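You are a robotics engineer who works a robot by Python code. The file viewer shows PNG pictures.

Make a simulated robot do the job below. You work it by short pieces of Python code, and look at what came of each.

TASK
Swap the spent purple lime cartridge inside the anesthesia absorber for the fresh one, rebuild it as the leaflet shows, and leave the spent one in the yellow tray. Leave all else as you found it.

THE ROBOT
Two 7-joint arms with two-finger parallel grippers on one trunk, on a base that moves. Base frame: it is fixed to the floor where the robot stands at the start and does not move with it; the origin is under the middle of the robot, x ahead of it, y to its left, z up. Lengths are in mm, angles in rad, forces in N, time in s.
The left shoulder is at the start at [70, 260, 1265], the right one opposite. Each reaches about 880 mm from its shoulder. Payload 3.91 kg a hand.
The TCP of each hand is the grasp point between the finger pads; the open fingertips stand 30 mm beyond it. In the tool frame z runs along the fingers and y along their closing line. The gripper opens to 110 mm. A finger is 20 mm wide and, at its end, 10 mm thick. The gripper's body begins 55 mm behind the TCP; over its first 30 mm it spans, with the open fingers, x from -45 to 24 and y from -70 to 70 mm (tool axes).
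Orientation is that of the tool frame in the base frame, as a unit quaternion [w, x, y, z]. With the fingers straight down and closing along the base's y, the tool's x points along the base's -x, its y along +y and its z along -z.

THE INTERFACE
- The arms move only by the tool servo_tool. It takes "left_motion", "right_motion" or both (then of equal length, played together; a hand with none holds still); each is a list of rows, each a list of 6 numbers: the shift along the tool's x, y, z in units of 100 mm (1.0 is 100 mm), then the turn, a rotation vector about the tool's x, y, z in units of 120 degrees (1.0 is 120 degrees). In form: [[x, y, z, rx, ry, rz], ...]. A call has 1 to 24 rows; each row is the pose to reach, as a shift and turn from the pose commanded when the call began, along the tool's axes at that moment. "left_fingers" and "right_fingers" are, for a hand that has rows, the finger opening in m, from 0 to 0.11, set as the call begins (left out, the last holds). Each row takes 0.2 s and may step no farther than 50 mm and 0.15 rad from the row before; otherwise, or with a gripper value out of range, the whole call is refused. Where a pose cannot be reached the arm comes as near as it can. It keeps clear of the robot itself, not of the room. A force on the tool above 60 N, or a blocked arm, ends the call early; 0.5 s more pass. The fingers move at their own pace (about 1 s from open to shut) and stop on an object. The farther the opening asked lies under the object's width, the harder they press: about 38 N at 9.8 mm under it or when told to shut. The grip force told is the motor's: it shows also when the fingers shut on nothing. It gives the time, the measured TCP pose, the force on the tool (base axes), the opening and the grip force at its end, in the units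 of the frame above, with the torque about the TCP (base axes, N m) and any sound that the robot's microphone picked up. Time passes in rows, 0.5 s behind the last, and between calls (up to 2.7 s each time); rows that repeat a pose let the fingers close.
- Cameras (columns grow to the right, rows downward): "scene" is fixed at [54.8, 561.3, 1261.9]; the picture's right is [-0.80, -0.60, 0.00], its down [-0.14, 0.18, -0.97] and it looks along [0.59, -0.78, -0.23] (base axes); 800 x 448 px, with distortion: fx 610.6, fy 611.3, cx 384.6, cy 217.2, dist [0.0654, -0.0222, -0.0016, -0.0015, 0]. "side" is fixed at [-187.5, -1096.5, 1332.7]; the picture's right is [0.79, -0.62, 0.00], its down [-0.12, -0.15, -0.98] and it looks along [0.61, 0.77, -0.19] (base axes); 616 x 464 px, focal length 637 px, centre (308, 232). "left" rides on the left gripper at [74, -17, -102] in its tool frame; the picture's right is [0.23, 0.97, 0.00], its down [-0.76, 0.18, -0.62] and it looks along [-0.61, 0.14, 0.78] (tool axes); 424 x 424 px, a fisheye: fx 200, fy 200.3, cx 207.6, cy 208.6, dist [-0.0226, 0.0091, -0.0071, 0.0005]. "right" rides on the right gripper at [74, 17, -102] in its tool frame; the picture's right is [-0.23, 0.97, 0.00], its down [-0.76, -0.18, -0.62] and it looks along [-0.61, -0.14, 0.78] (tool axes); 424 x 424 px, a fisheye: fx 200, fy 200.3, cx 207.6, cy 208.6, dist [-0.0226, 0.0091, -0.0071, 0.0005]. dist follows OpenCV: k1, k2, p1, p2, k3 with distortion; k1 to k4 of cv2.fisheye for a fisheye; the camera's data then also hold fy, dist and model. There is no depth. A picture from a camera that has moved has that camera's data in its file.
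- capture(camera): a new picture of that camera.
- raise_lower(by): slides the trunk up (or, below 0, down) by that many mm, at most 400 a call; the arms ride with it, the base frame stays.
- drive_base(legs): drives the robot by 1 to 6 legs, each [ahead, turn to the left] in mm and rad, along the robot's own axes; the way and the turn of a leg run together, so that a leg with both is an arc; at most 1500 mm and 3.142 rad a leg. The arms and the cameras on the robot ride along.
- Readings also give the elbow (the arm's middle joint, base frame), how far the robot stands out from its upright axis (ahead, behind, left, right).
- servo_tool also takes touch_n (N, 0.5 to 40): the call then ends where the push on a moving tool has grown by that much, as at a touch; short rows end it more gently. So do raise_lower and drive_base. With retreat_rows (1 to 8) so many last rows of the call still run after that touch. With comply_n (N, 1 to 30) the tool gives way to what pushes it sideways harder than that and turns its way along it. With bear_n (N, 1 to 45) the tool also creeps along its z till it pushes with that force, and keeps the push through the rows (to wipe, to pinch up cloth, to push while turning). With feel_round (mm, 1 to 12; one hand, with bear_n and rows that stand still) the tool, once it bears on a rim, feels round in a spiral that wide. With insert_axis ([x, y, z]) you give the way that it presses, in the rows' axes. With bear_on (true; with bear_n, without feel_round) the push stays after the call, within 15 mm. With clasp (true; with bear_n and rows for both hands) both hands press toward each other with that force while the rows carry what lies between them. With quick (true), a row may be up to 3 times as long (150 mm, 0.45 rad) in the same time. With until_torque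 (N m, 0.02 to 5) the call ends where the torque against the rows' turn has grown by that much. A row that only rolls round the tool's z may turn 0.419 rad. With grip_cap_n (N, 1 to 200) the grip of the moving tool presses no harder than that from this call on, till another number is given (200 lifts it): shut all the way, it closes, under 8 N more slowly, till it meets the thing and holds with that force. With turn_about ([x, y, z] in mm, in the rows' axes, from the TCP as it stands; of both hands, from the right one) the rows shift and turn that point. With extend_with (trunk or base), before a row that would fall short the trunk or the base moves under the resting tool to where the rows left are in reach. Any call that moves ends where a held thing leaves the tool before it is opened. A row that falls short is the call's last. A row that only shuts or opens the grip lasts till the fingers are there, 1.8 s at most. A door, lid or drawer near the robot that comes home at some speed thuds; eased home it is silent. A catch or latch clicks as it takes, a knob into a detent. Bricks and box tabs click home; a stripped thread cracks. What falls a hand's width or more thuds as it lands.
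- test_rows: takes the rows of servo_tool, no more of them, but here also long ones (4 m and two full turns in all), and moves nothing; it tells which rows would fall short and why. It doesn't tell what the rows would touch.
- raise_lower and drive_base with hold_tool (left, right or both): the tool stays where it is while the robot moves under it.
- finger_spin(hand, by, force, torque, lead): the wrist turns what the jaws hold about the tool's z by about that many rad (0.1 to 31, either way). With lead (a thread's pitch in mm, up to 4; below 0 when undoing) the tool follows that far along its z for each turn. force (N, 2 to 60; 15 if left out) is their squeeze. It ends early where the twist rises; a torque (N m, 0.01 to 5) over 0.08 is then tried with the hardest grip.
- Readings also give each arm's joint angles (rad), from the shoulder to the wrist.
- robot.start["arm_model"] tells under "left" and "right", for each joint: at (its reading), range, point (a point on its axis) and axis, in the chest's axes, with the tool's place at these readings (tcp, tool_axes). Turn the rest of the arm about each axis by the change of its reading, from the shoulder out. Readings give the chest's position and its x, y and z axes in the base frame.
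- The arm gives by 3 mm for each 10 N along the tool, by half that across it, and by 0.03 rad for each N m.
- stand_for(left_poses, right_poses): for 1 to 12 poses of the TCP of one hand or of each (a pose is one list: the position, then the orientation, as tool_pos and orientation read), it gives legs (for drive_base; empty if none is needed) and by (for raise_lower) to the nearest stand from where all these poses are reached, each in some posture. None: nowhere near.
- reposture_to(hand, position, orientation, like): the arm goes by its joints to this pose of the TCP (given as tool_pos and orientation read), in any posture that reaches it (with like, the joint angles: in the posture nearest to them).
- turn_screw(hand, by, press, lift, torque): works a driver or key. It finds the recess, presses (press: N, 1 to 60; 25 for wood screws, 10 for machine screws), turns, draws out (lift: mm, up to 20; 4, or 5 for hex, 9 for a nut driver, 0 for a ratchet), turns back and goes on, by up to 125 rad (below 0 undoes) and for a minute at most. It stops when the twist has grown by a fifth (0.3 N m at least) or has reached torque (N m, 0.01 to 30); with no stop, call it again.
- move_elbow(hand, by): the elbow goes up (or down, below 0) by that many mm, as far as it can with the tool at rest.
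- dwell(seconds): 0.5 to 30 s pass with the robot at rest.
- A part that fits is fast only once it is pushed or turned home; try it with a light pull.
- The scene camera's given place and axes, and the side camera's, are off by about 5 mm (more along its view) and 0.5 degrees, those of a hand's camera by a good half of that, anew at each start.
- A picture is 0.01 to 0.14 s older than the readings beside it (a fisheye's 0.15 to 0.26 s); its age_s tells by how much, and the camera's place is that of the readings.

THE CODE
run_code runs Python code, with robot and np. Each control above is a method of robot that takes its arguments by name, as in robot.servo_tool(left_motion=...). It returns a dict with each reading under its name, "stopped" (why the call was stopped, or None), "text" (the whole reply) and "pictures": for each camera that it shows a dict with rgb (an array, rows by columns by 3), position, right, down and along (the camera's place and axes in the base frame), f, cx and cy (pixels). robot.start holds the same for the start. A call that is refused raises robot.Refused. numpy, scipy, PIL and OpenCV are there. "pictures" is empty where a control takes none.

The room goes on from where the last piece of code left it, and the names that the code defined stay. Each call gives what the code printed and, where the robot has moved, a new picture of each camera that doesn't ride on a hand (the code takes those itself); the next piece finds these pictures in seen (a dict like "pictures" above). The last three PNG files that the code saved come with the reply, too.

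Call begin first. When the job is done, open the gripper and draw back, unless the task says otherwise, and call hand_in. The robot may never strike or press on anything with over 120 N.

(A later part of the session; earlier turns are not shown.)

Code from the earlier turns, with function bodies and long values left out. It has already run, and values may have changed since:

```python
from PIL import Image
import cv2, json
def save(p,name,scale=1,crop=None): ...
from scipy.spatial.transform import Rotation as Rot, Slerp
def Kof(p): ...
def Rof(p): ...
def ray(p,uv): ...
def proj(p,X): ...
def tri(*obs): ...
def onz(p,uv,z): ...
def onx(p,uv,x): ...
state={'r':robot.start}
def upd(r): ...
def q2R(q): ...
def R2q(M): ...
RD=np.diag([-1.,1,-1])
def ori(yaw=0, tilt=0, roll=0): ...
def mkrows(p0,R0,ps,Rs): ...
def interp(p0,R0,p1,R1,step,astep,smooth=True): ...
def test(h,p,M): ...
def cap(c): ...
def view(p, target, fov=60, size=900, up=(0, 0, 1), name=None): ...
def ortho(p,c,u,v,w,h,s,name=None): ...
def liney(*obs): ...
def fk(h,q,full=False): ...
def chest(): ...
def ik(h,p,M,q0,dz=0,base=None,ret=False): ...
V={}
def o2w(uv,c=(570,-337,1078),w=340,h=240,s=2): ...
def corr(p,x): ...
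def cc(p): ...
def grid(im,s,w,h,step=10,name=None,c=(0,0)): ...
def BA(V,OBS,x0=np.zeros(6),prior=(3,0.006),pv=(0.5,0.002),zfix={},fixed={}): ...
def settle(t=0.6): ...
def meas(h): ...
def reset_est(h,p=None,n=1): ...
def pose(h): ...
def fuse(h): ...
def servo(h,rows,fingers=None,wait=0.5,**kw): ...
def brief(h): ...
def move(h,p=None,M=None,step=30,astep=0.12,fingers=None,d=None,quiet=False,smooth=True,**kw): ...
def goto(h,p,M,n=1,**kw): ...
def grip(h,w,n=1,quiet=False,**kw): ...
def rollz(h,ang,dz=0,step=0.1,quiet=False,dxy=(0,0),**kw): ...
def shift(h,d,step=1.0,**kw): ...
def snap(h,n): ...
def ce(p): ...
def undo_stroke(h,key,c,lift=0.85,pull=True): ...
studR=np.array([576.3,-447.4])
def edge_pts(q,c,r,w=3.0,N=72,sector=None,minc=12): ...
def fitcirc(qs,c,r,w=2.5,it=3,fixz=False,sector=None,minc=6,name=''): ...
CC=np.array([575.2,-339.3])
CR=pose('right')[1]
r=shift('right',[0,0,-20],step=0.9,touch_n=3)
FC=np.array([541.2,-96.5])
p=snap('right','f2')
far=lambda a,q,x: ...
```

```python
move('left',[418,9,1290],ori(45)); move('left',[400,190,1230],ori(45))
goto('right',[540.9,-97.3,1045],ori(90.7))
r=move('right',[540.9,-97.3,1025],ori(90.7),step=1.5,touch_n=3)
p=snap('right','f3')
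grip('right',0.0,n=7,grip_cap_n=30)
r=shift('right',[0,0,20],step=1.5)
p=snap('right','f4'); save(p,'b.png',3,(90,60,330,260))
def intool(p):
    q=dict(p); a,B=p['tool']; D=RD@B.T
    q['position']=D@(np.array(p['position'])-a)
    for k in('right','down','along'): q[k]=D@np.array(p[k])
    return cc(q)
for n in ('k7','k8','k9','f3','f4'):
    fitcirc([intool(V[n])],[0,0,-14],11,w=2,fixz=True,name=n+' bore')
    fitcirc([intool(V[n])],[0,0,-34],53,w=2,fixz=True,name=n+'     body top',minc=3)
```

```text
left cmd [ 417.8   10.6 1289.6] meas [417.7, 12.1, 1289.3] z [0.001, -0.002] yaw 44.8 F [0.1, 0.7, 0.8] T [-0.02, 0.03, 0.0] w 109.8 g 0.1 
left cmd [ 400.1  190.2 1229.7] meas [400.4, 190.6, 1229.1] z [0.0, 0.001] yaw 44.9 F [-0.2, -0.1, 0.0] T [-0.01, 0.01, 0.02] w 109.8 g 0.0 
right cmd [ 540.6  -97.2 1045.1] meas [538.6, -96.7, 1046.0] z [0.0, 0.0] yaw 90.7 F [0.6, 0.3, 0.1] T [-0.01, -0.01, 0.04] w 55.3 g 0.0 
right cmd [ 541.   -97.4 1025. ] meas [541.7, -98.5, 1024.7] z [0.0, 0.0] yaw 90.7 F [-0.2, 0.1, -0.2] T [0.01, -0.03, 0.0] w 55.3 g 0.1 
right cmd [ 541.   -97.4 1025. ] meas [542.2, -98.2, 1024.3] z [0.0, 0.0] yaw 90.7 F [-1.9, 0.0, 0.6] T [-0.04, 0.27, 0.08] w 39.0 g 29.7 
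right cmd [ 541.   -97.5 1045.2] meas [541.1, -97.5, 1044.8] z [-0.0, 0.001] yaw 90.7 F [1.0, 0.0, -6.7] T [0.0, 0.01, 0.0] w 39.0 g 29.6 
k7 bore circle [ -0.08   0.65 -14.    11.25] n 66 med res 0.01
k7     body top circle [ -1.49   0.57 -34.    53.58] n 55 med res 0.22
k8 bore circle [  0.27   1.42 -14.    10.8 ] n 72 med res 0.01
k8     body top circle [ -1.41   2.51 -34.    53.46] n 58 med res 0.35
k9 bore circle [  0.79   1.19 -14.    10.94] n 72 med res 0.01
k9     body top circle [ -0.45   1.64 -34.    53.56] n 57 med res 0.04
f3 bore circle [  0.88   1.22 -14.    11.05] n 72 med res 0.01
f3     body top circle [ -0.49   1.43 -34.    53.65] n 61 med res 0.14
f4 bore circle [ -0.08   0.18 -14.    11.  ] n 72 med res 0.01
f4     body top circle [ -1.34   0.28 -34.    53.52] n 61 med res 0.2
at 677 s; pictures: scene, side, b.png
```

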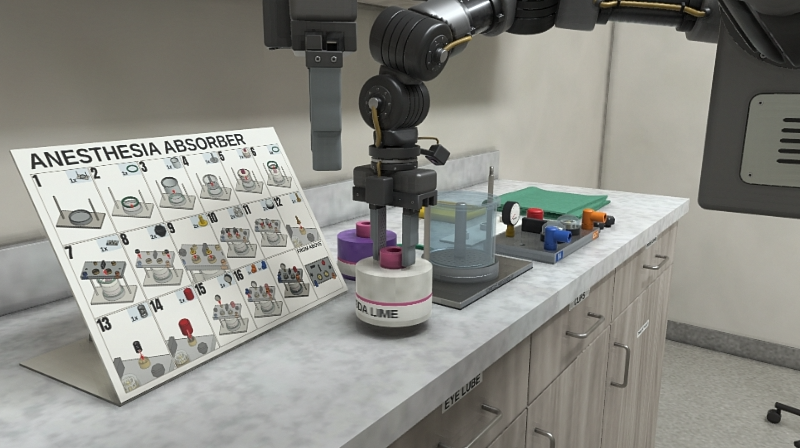

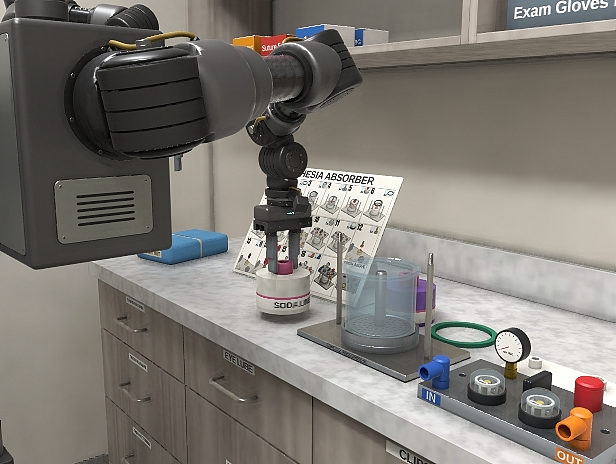

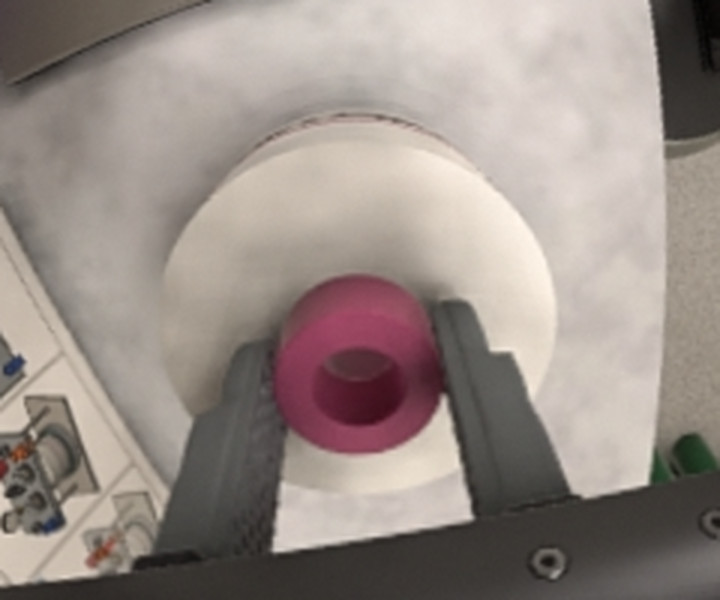

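```python
ps=[v for v in V.values() if v.get('hand')=='right']
mp=np.mean([v['tool'][1].T@(np.array(v['position'])-v['tool'][0]) for v in ps],0)
mR=Rot.from_matrix([v['tool'][1].T@Rof(v) for v in ps]).mean().as_matrix(); print(mp,mR, np.std([v['tool'][1].T@(np.array(v['position'])-v['tool'][0]) for v in ps],0))
def cam_at(p,e,E):
    q=dict(p); q['position']=e+E@mp; q['right'],q['down'],q['along']=(E@mR).T; return cc(q)
def ce(p): return cam_at(p,*p['est'])
def intool(p): return cam_at(p,np.zeros(3),RD)
for n in ('k7','k8','k9','f3','f4'):
    fitcirc([intool(V[n])],[0,0,-14],11,w=2,fixz=True,name=n+' bore')
    fitcirc([intool(V[n])],[0,0,-34],53,w=2,fixz=True,name=n+'     body top',minc=3)
goto('right',[535,-110,1228],ori(90.7),n=0,step=20)
goto('right',[CC[0],CC[1],1228],ori(90.7),step=20)
goto('right',[CC[0],CC[1],1200],ori(90.7),step=8)
goto('right',[CC[0],CC[1],1177],ori(90.7),step=4,touch_n=3)
p=snap('right','f5'); save(p,'b.png',3,(90,60,330,260))
save(cap('side'),'a.png',8,(325,190,445,320)); save(cap('scene'),'c.png',8,(405,120,520,240))
```

```text
[  73.49   17.15 -102.38] [[-0.23 -0.76 -0.61]
 [ 0.97 -0.18 -0.14]
 [ 0.   -0.62  0.78]] [0.81 0.85 0.77]
k7 bore circle [  1.08   0.1  -14.    11.23] n 66 med res 0.02
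k7     body top circle [ -0.37   0.19 -34.    53.57] n 54 med res 0.19
k8 bore circle [  0.68   0.04 -14.    10.94] n 72 med res 0.01
k8     body top circle [ -1.14   1.08 -34.    54.06] n 57 med res 0.38
k9 bore circle [  0.66   0.04 -14.    10.9 ] n 72 med res 0.01
k9     body top circle [ -0.47   0.34 -34.    53.4 ] n 57 med res 0.18
f3 bore circle [  1.11   0.65 -14.    10.99] n 72 med res 0.01
f3     body top circle [ -0.18   0.75 -34.    53.46] n 62 med res 0.19
f4 bore circle [  0.89   0.16 -14.    11.03] n 72 med res 0.01
f4     body top circle [ -0.28   0.24 -34.    53.6 ] n 60 med res 0.2
right cmd [ 535.3 -110.1 1228.7] meas [536.3, -110.2, 1228.3] z [-0.0, 0.001] yaw 90.7 F [0.6, 0.4, -7.7] T [-0.01, -0.03, -0.02] w 39.0 g 29.4 
right cmd [ 575.2 -339.4 1228.3] meas [575.2, -339.8, 1227.0] z [-0.0, 0.001] yaw 90.7 F [0.8, 0.0, -7.1] T [0.02, -0.03, -0.04] w 39.0 g 29.4 
right cmd [ 575.2 -339.4 1200.3] meas [575.0, -340.1, 1199.3] z [-0.0, 0.001] yaw 90.7 F [-0.3, 0.6, -7.5] T [-0.01, 0.0, -0.02] w 39.0 g 29.6 
right cmd [ 575.  -339.2 1177.2] meas [574.0, -338.8, 1176.4] z [-0.0, 0.001] yaw 90.7 F [0.0, -0.3, -6.2] T [-0.03, -0.03, -0.02] w 39.0 g 29.9
at 692 s; pictures: scene, side, b.png, a.png, c.png
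```

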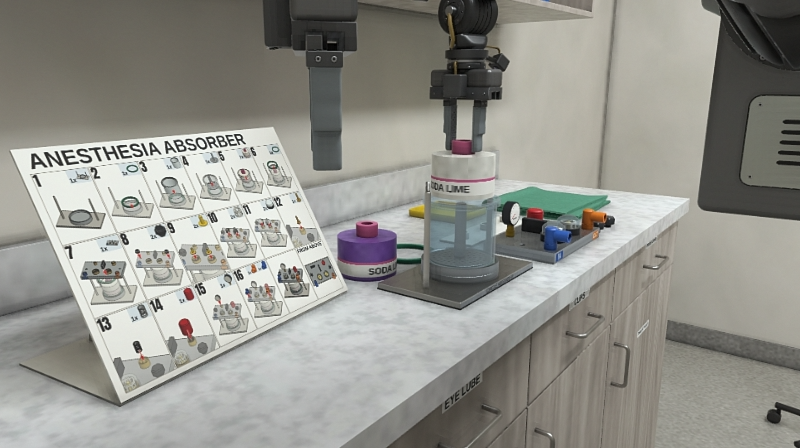

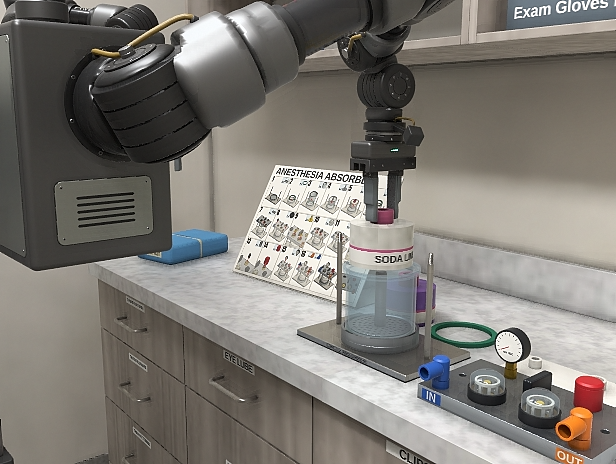

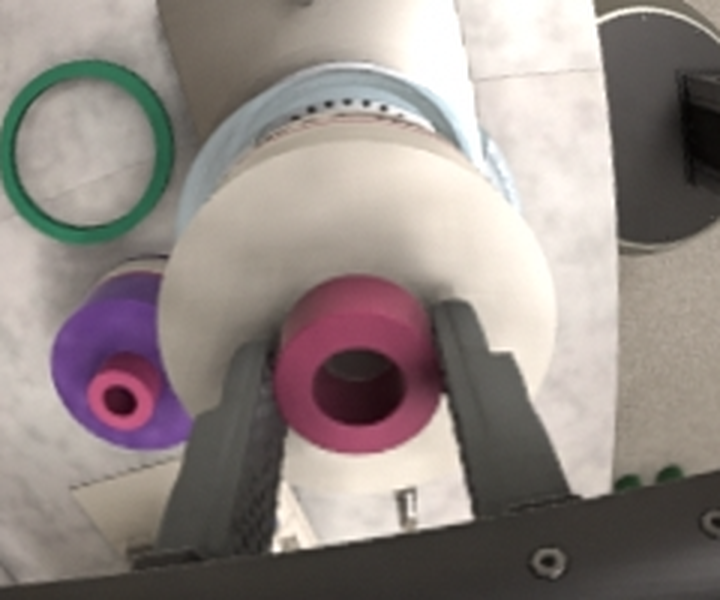

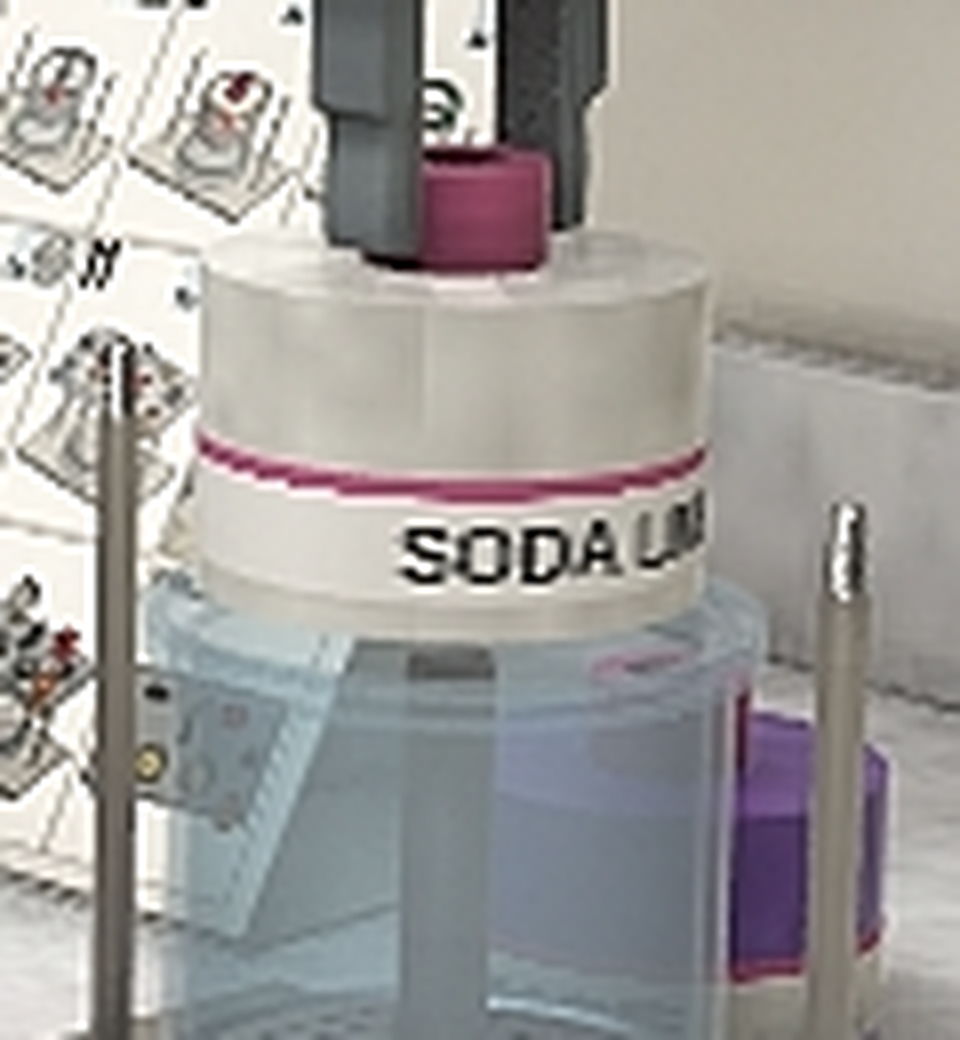

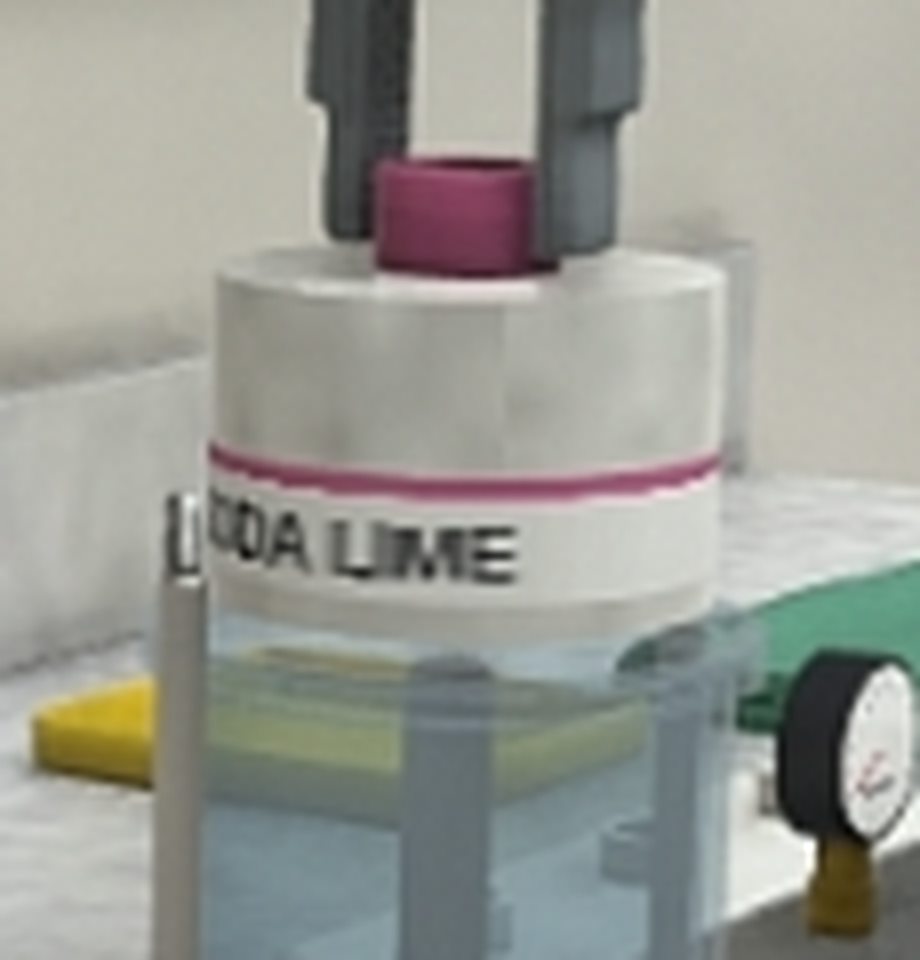

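```python
shift('right',[0.9,0.7,0],step=0.6)
for dz,st in ((-14,0.8),(-16,0.8),(-30,1.5),(-40,2)):
    r=shift('right',[0,0,dz],step=st,touch_n=3)
    if r['stopped']: break
p=snap('right','f6'); save(p,'b.png',3,(90,60,330,260))
save(cap('side'),'a.png',8,(325,230,445,370))
```

```text
right cmd [ 575.9 -338.5 1177.3] meas [575.5, -338.6, 1176.0] z [-0.0, 0.001] yaw 90.7 F [-0.2, -0.5, -6.4] T [0.02, -0.01, 0.03] w 39.0 g 29.5 
right cmd [ 575.9 -338.8 1163.4] meas [575.8, -340.4, 1161.9] z [-0.0, 0.001] yaw 90.7 F [-0.3, -0.4, -6.9] T [-0.03, 0.01, 0.0] w 39.0 g 29.9 
right cmd [ 575.8 -338.9 1147.5] meas [575.2, -339.8, 1146.6] z [-0.001, 0.002] yaw 90.7 F [0.5, 1.3, -6.9] T [0.0, -0.01, -0.02] w 39.0 g 30.1 
right cmd [ 575.7 -339.  1117.4] meas [575.2, -339.8, 1114.8] z [-0.001, 0.002] yaw 90.8 F [0.4, -0.3, -5.8] T [-0.01, 0.0, 0.01] w 39.0 g 29.3 
right cmd [ 575.6 -339.  1077.3] meas [575.0, -338.8, 1074.3] z [-0.001, 0.002] yaw 90.8 F [0.2, 0.0, -6.6] T [-0.01, 0.02, 0.0] w 39.0 g 29.1
at 713 s; pictures: scene, side, b.png, a.png
```

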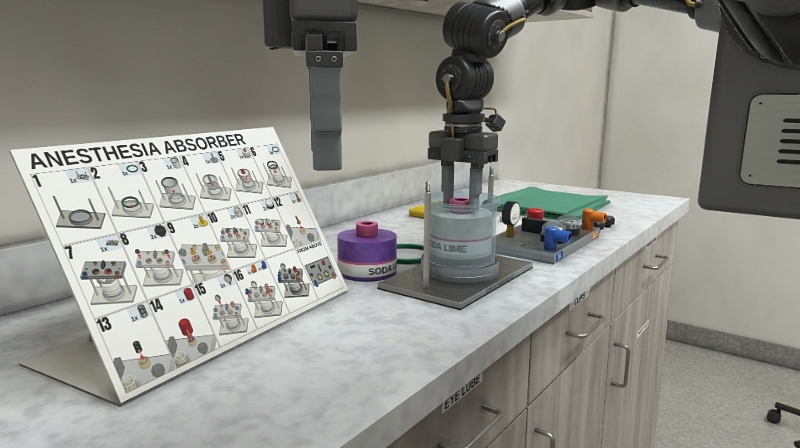

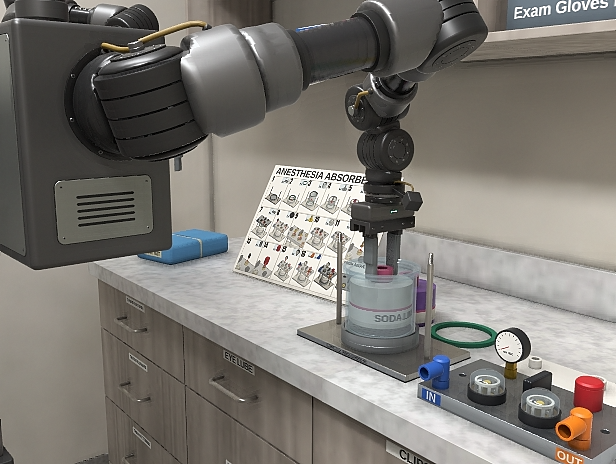

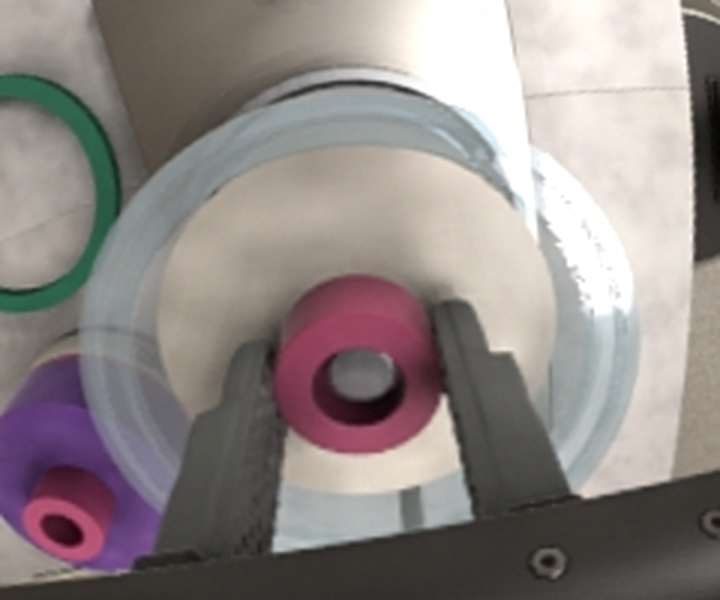

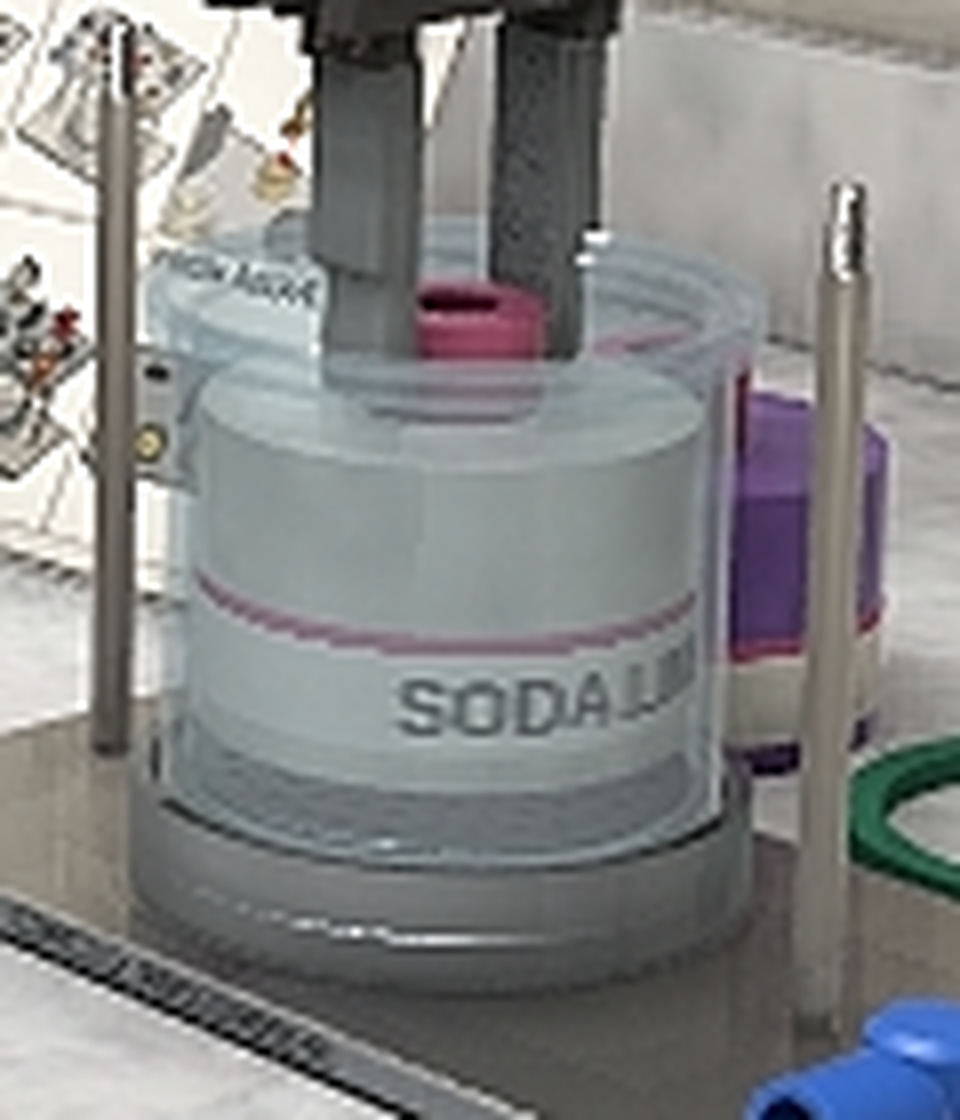

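```python
r=rollz('right',-np.radians(98),step=0.1,until_torque=0.3,dxy=CC-pose('right')[0][:2])
r=shift('right',[0,0,-15],step=0.7,touch_n=4)
for i in range(5):
    if state['right_force'][2]>1.5: break
    shift('right',[0,0,-1],step=0.5)
grip('right',0.056,n=5)
p=snap('right','f7'); save(p,'b.png',3,(90,60,330,260))
shift('right',[0,0,65],step=4,touch_n=4)
save(cap('side'),'a.png',8,(325,230,445,370))
```

```text
right cmd [ 575.1 -339.3 1077.3] meas [574.1, -339.0, 1075.7] z [-0.001, 0.002] yaw -171.3 F [0.5, -0.1, -6.6] T [-0.01, 0.01, 0.0] w 39.0 g 29.9 
right cmd [ 575.  -339.5 1066.1] meas [574.4, -340.8, 1065.1] z [-0.001, 0.001] yaw -171.4 F [-0.3, 0.4, -5.1] T [0.06, -0.01, 0.02] w 39.0 g 29.5 STOP stopped in row 19 (right hand): the force on the tool changed by as much as was 
right cmd [ 574.8 -339.7 1065. ] meas [574.1, -341.3, 1064.2] z [-0.001, 0.001] yaw -171.4 F [2.3, -0.3, -2.1] T [0.12, -0.03, -0.02] w 39.0 g 29.8 
right cmd [ 574.7 -339.9 1064.1] meas [574.1, -341.3, 1064.2] z [-0.001, 0.001] yaw -171.5 F [2.0, 0.2, 1.2] T [0.1, -0.05, 0.02] w 39.0 g 29.6 
right cmd [ 574.6 -340.1 1063.1] meas [574.1, -341.3, 1064.2] z [-0.002, 0.001] yaw -171.5 F [0.7, 0.2, 2.9] T [0.09, -0.02, 0.01] w 39.0 g 29.4 
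right cmd [ 574.6 -340.1 1063.1] meas [573.9, -341.6, 1064.4] z [-0.002, 0.001] yaw -171.5 F [-0.1, 0.4, -0.4] T [0.01, 0.05, -0.01] w 56.1 g 0.0 
right cmd [ 574.7 -339.8 1127.9] meas [575.1, -338.3, 1126.8] z [-0.002, 0.001] yaw -171.5 F [-0.3, 0.6, -0.2] T [-0.01, 0.0, 0.04] w 56.1 g 0.0
at 734 s; pictures: scene, side, b.png, a.png
```

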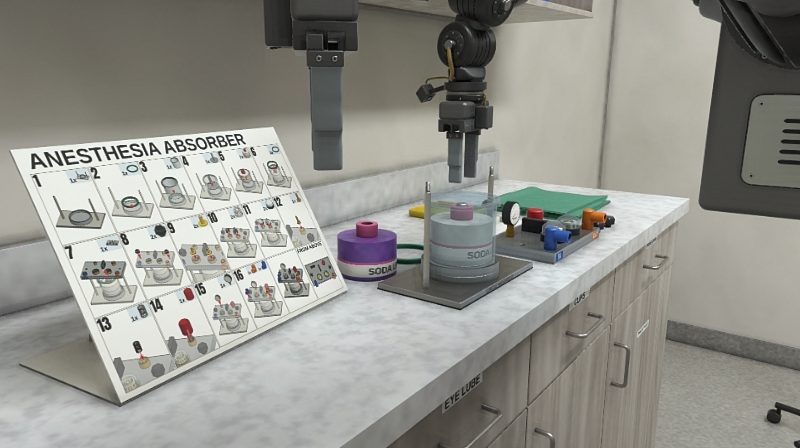

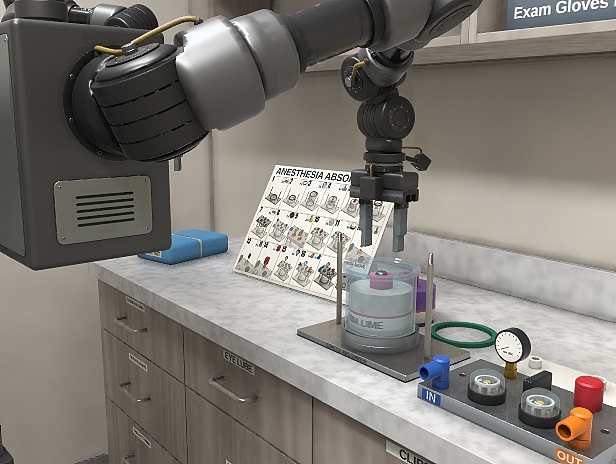

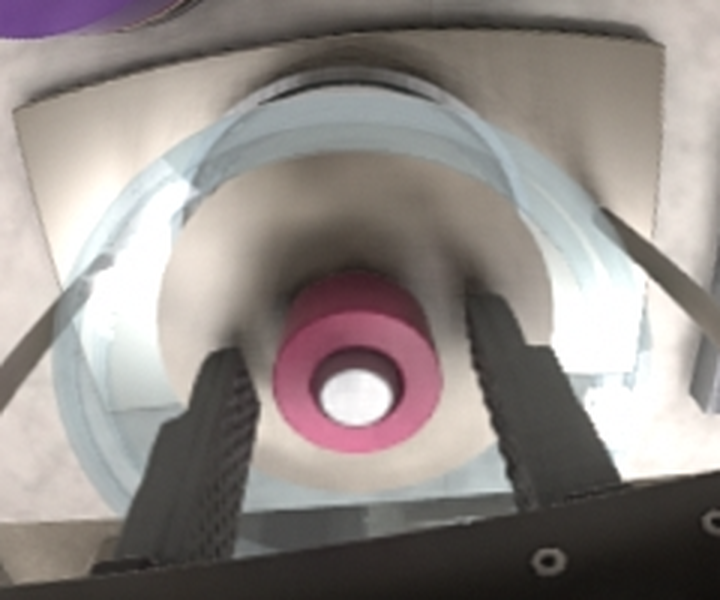

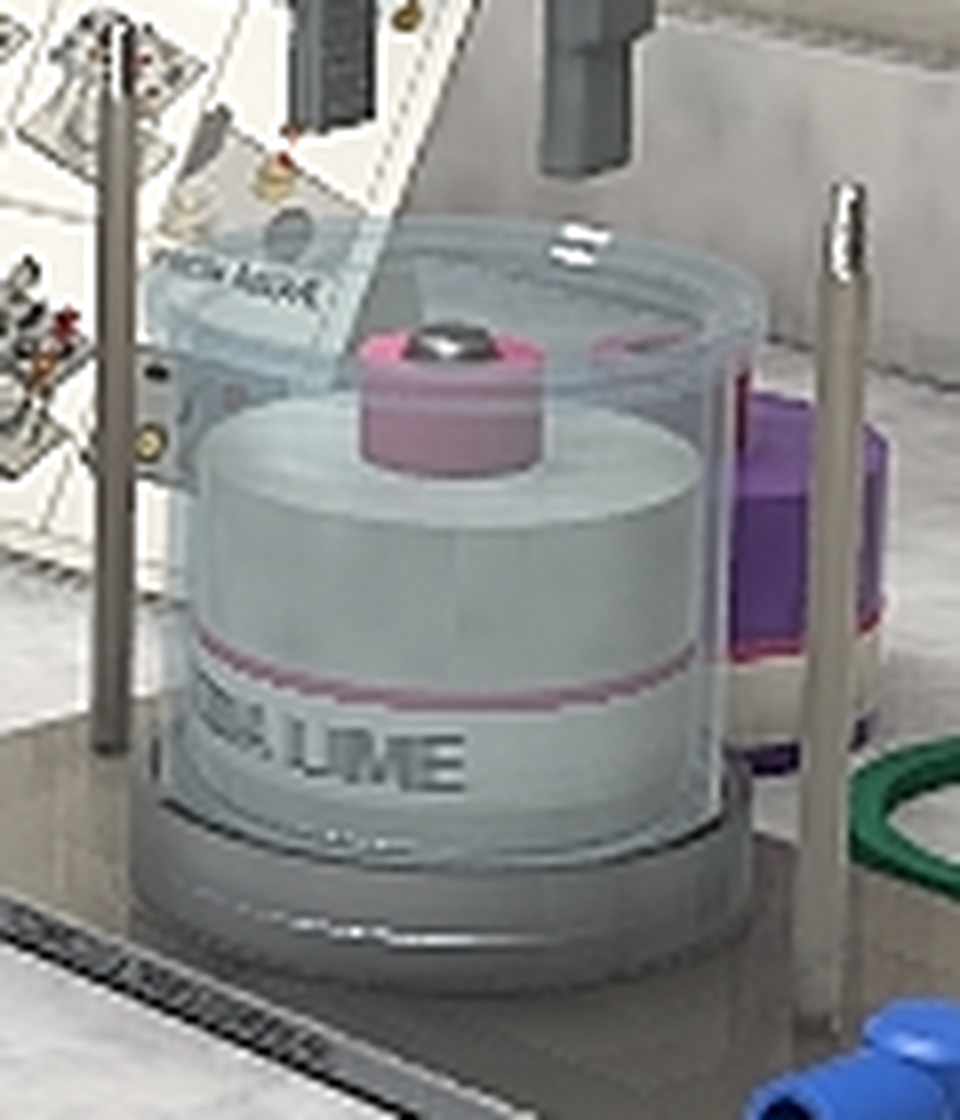

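```python
goto('right',[600,-345,1122],ori(90.7),n=0,fingers=0.066)
goto('right',[730,-400,1110],ori(90.7),n=0,step=20)
goto('right',[732,-400,1020],ori(90.7),step=20)
goto('right',[731.9,-399.9,975.5],ori(90.7),step=10)
p=snap('right','m1')
a=fitcirc([ce(V['m1'])],[732,-400,928],60.5,w=2,fixz=True,name='now'); b=fitcirc([ce(V['k5'])],[732,-400,928],60.5,w=2,fixz=True,name='at release')
fitcirc([intool(V['k2'])],[0,0,-22],60.5,w=2,fixz=True,name='held before');
gp=np.array([731.9,-399.9])+(a-b)[:2]*0.5
r=move('right',[gp[0],gp[1],957],ori(90.7),step=3,touch_n=3)
if not r['stopped']: r=shift('right',[0,0,-10],step=0.5,touch_n=2)
shift('right',[0,0,0.6],step=0.6)
grip('right',0.075,n=3,grip_cap_n=200); grip('right',0.080,n=3); grip('right',0.085,n=4)
p=snap('right','m2'); save(p,'a.png',3,(90,60,330,260))
```

```text
right cmd [ 600.  -344.9 1121.5] meas [599.9, -344.2, 1118.8] z [-0.0, -0.0] yaw 90.7 F [-0.4, 0.3, 0.2] T [-0.02, 0.02, 0.02] w 66.1 g 0.0 
right cmd [ 730.2 -399.8 1109.9] meas [730.9, -399.3, 1109.6] z [-0.0, -0.0] yaw 90.7 F [-0.1, 0.4, 1.0] T [0.01, 0.0, -0.01] w 66.1 g 0.0 
right cmd [ 732.  -400.2 1019.8] meas [732.1, -401.2, 1018.8] z [-0.0, -0.0] yaw 90.7 F [0.0, -0.1, -1.2] T [-0.02, -0.01, -0.01] w 66.1 g 0.0 
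right cmd [ 732.2 -400.1  975.6] meas [733.7, -401.1, 976.3] z [0.0, 0.0] yaw 90.7 F [-0.2, -0.6, 0.5] T [-0.01, 0.01, 0.0] w 66.1 g 0.2 
now circle [ 731.14 -397.8   928.     60.75] n 62 med res 0.22
at release circle [ 732.22 -399.08  928.     60.93] n 63 med res 0.19
held before circle [  0.92   0.13 -22.    61.08] n 61 med res 0.22
right cmd [ 731.3 -399.2  956.9] meas [731.0, -398.6, 956.3] z [0.0, 0.0] yaw 90.7 F [-0.4, -0.4, -0.3] T [0.01, 0.03, -0.01] w 66.1 g 0.0 
right cmd [ 731.3 -399.2  949.3] meas [731.3, -399.2, 949.3] z [0.0, 0.0] yaw 90.7 F [-0.2, -0.3, -0.7] T [0.02, 0.01, 0.01] w 66.1 g 0.0 STOP stopped in row 15 (right hand): the force on the tool changed by as much as was 
right cmd [ 731.1 -399.3  949.9] meas [729.5, -399.9, 949.8] z [0.0, 0.0] yaw 90.7 F [0.7, -0.1, -0.2] T [0.03, 0.02, -0.02] w 66.1 g 0.0 
right cmd [ 731.1 -399.3  949.9] meas [729.6, -399.9, 949.8] z [0.0, 0.0] yaw 90.7 F [0.3, -0.9, 0.4] T [-0.01, 0.03, -0.02] w 75.4 g 0.2 
right cmd [ 731.1 -399.3  949.9] meas [729.6, -399.8, 949.8] z [0.0, 0.0] yaw 90.7 F [-0.7, 0.6, 0.8] T [-0.02, -0.02, 0.03] w 80.1 g 0.1 
right cmd [ 731.1 -399.3  949.9] meas [729.8, -399.6, 949.9] z [0.0, 0.0] yaw 90.7 F [-0.1, -0.4, 0.0] T [-0.03, -0.01, 0.0] w 81.2 g 0.0
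at 760 s; pictures: scene, side, a.png
```

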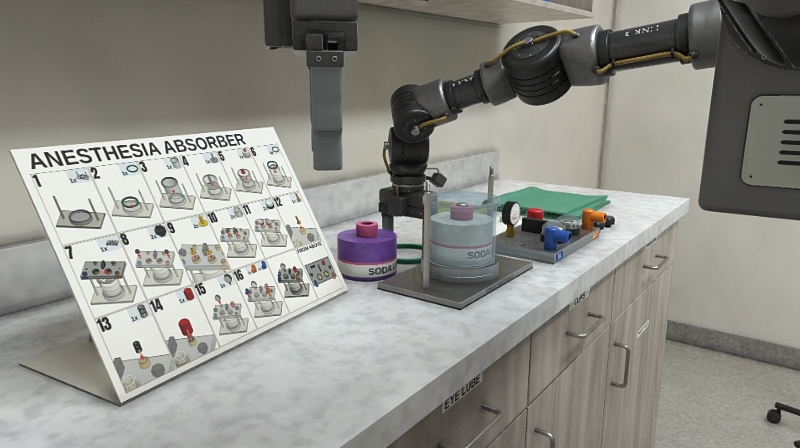

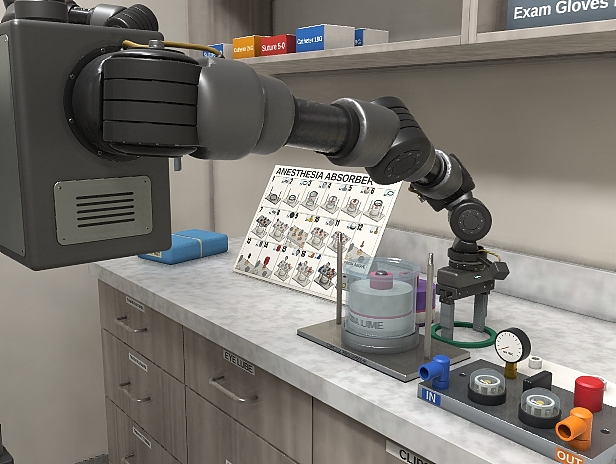

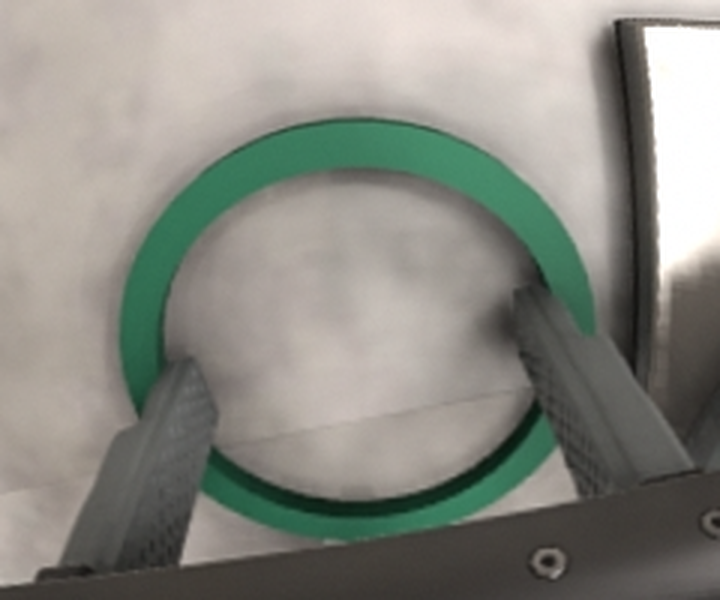

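```python
shift('right',[0,0,20],step=2)
goto('right',[732,-400,1112],ori(90.7),n=0,step=15)
goto('right',[640,-355,1112],ori(90.7),n=0,step=12)
goto('right',[575.2,-339.2,1111.8],ori(90.7),step=10)
p=snap('right','m3')
def pair(n1,n2,crop=(90,10,330,260),s=3,name='a.png'):
    ims=[np.array(Image.fromarray(V[n]['rgb']).crop(crop).resize(((crop[2]-crop[0])*s,(crop[3]-crop[1])*s),Image.LANCZOS)) for n in (n1,n2)]
    Image.fromarray(np.hstack(ims)).save(name)
def relshift(n1,n2,pts,half=9):
    # world points seen in both pictures: how far the tool of n2 is off the tool of n1 (as seen at those points' heights)
    q1=ce(V[n1]); g=[cv2.GaussianBlur(cv2.cvtColor(np.asarray(V[n]['rgb']),cv2.COLOR_RGB2GRAY).astype(np.float32),(0,0),0.6) for n in (n1,n2)]
    out=[]
    for X in pts:
        uv=proj(q1,X)[0]; S=8; m=6
        A=cv2.resize(cv2.getRectSubPix(g[0],(2*half+1,2*half+1),tuple(map(float,uv))),None,fx=S,fy=S,interpolation=cv2.INTER_CUBIC)
        B=cv2.resize(cv2.getRectSubPix(g[1],(2*(half+m)+1,2*(half+m)+1),tuple(map(float,uv))),None,fx=S,fy=S,interpolation=cv2.INTER_CUBIC)
        c=cv2.matchTemplate(B,A,cv2.TM_CCOEFF_NORMED); _,mx,_,loc=cv2.minMaxLoc(c); d=np.array(loc)/S-m
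        e=np.array(X)-onz(q1,uv+d,X[2]); out.append(e[:2]); print('  pt',np.round(X),'uv',np.round(uv),'px',d,'score %.2f'%mx,'tool offset',np.round(e[:2],2))
    return np.array(out)
pair('k3','m3')
relshift('k3','m3',[[*studR,1106],[*CC,1053],[*studR,930],[660,-476,928],[493,-478,928]],half=7);
```

```text
right cmd [ 730.9 -399.2  970.3] meas [729.8, -399.0, 971.5] z [0.0, -0.0] yaw 90.7 F [0.2, -0.9, -0.5] T [-0.01, -0.02, -0.01] w 81.2 g 0.1 
right cmd [ 731.9 -399.8 1112. ] meas [731.6, -399.0, 1111.8] z [0.0, -0.001] yaw 90.7 F [-0.7, 1.0, 0.4] T [0.0, 0.0, 0.01] w 81.2 g 0.1 
right cmd [ 639.6 -354.9 1112.1] meas [638.6, -354.7, 1112.5] z [0.0, -0.0] yaw 90.7 F [-0.1, 0.0, -0.8] T [-0.04, -0.01, 0.04] w 81.2 g 0.0 
right cmd [ 575.1 -339.4 1111.8] meas [574.9, -340.2, 1112.0] z [0.0, -0.0] yaw 90.7 F [-0.1, -0.3, -0.4] T [0.02, -0.02, 0.0] w 81.2 g 0.1 
  pt [ 576. -447. 1106.] uv [163.  28.] px [0.12 1.88] score 0.97 tool offset [-0.19 -1.18]
  pt [ 575. -339. 1053.] uv [208. 161.] px [ 0.12 -0.75] score 0.99 tool offset [0.26 0.71]
  pt [ 576. -447.  930.] uv [189.  56.] px [0.25 0.75] score 1.00 tool offset [ 0.07 -1.18]
  pt [ 660 -476  928] uv [127.  57.] px [0.62 0.38] score 1.00 tool offset [ 0.73 -0.98]
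  pt [ 493 -478  928] uv [246.  27.] px [0.   0.75] score 0.95 tool offset [-0.25 -1.21]
at 772 s; pictures: scene, side, a.png
```

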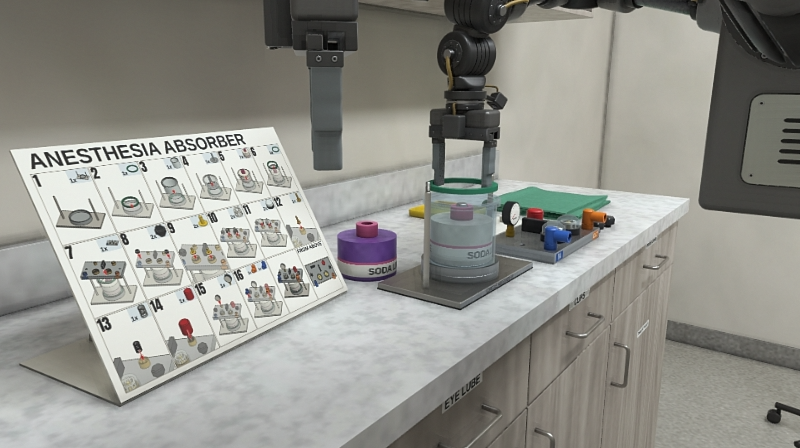

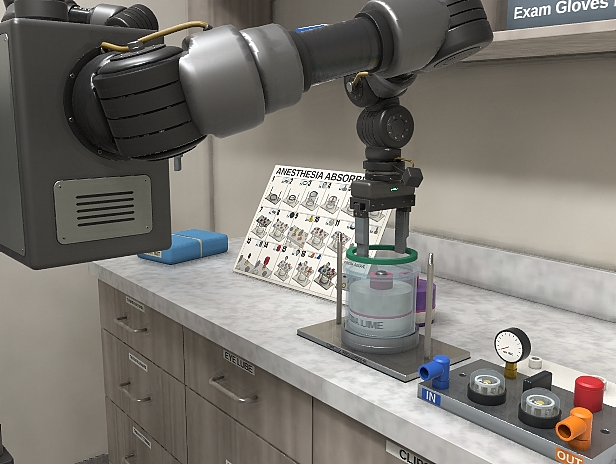

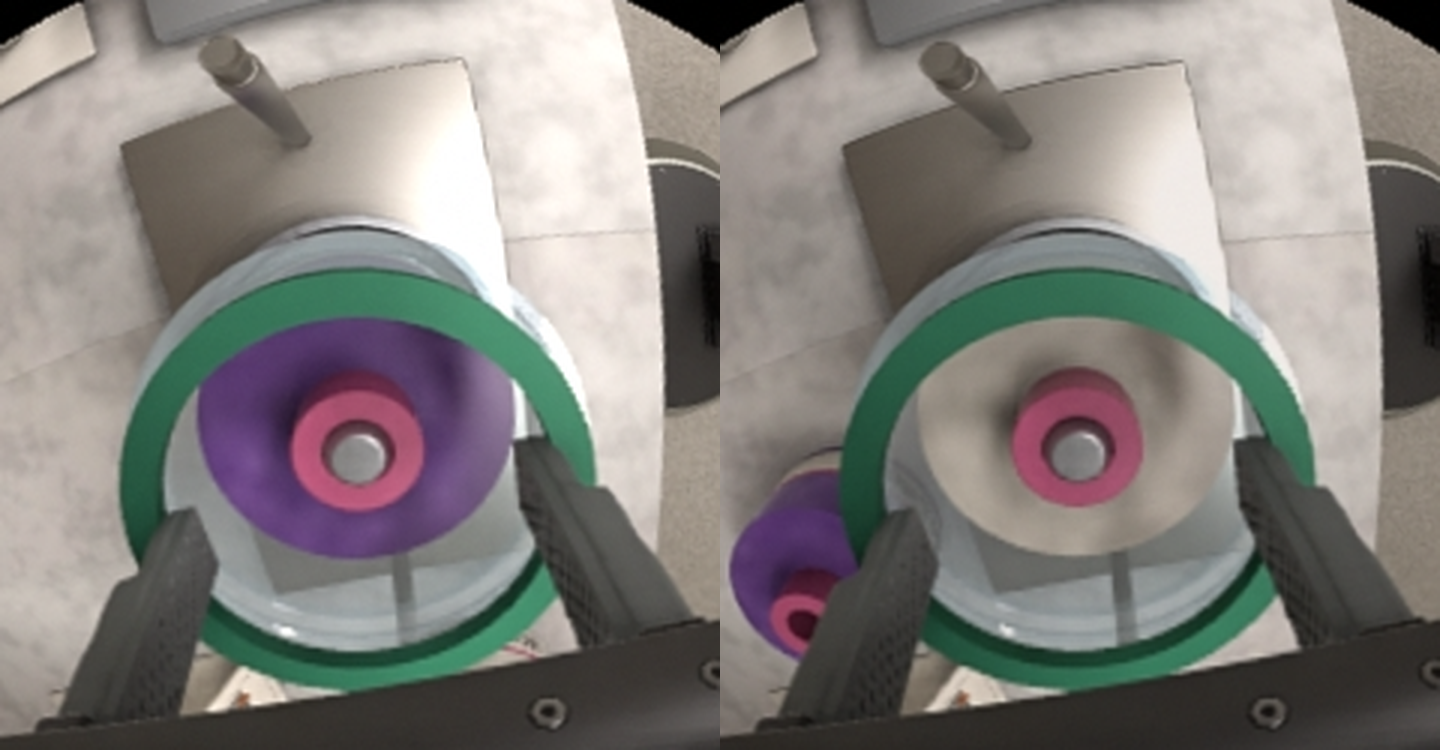

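```python
shift('right',[0,0.7,-10],step=1.5,touch_n=3)
r=shift('right',[0,0,-12],step=0.5,touch_n=3)
p=snap('right','m4'); pair('k2','m4')
relshift('k2','m4',[[*studR,1106],[*CC,1053],[*studR,930],[660,-476,928],[493,-478,928]],half=7);
save(cap('side'),'c.png',8,(325,230,445,370))
```

```text
right cmd [ 574.9 -338.8 1101.8] meas [573.9, -339.3, 1101.8] z [0.0, -0.0] yaw 90.8 F [-0.2, 0.1, -0.7] T [0.04, -0.03, 0.0] w 81.2 g 0.0 
right cmd [ 574.8 -338.8 1093.9] meas [573.9, -338.5, 1093.9] z [0.0, -0.001] yaw 90.8 F [-0.4, -0.8, 1.0] T [0.01, 0.05, 0.02] w 81.2 g 0.2 STOP stopped in row 18 (right hand): the force on the tool changed by as much as was 
  pt [ 576. -447. 1106.] uv [153.  19.] px [ 1.25 -0.38] score 0.96 tool offset [ 0.56 -0.02]
  pt [ 575. -339. 1053.] uv [208. 171.] px [-0.25 -4.12] score 0.99 tool offset [0.59 3.72]
  pt [ 576. -447.  930.] uv [188.  54.] px [ 0.12 -0.62] score 1.00 tool offset [0.34 0.81]
  pt [ 660 -476  928] uv [122.  56.] px [ 0.75 -1.  ] score 1.00 tool offset [1.39 0.97]
  pt [ 493 -478  928] uv [249.  24.] px [-1.38  0.  ] score 0.97 tool offset [-1.76  0.12]
at 780 s; pictures: scene, side, a.png, c.png
```

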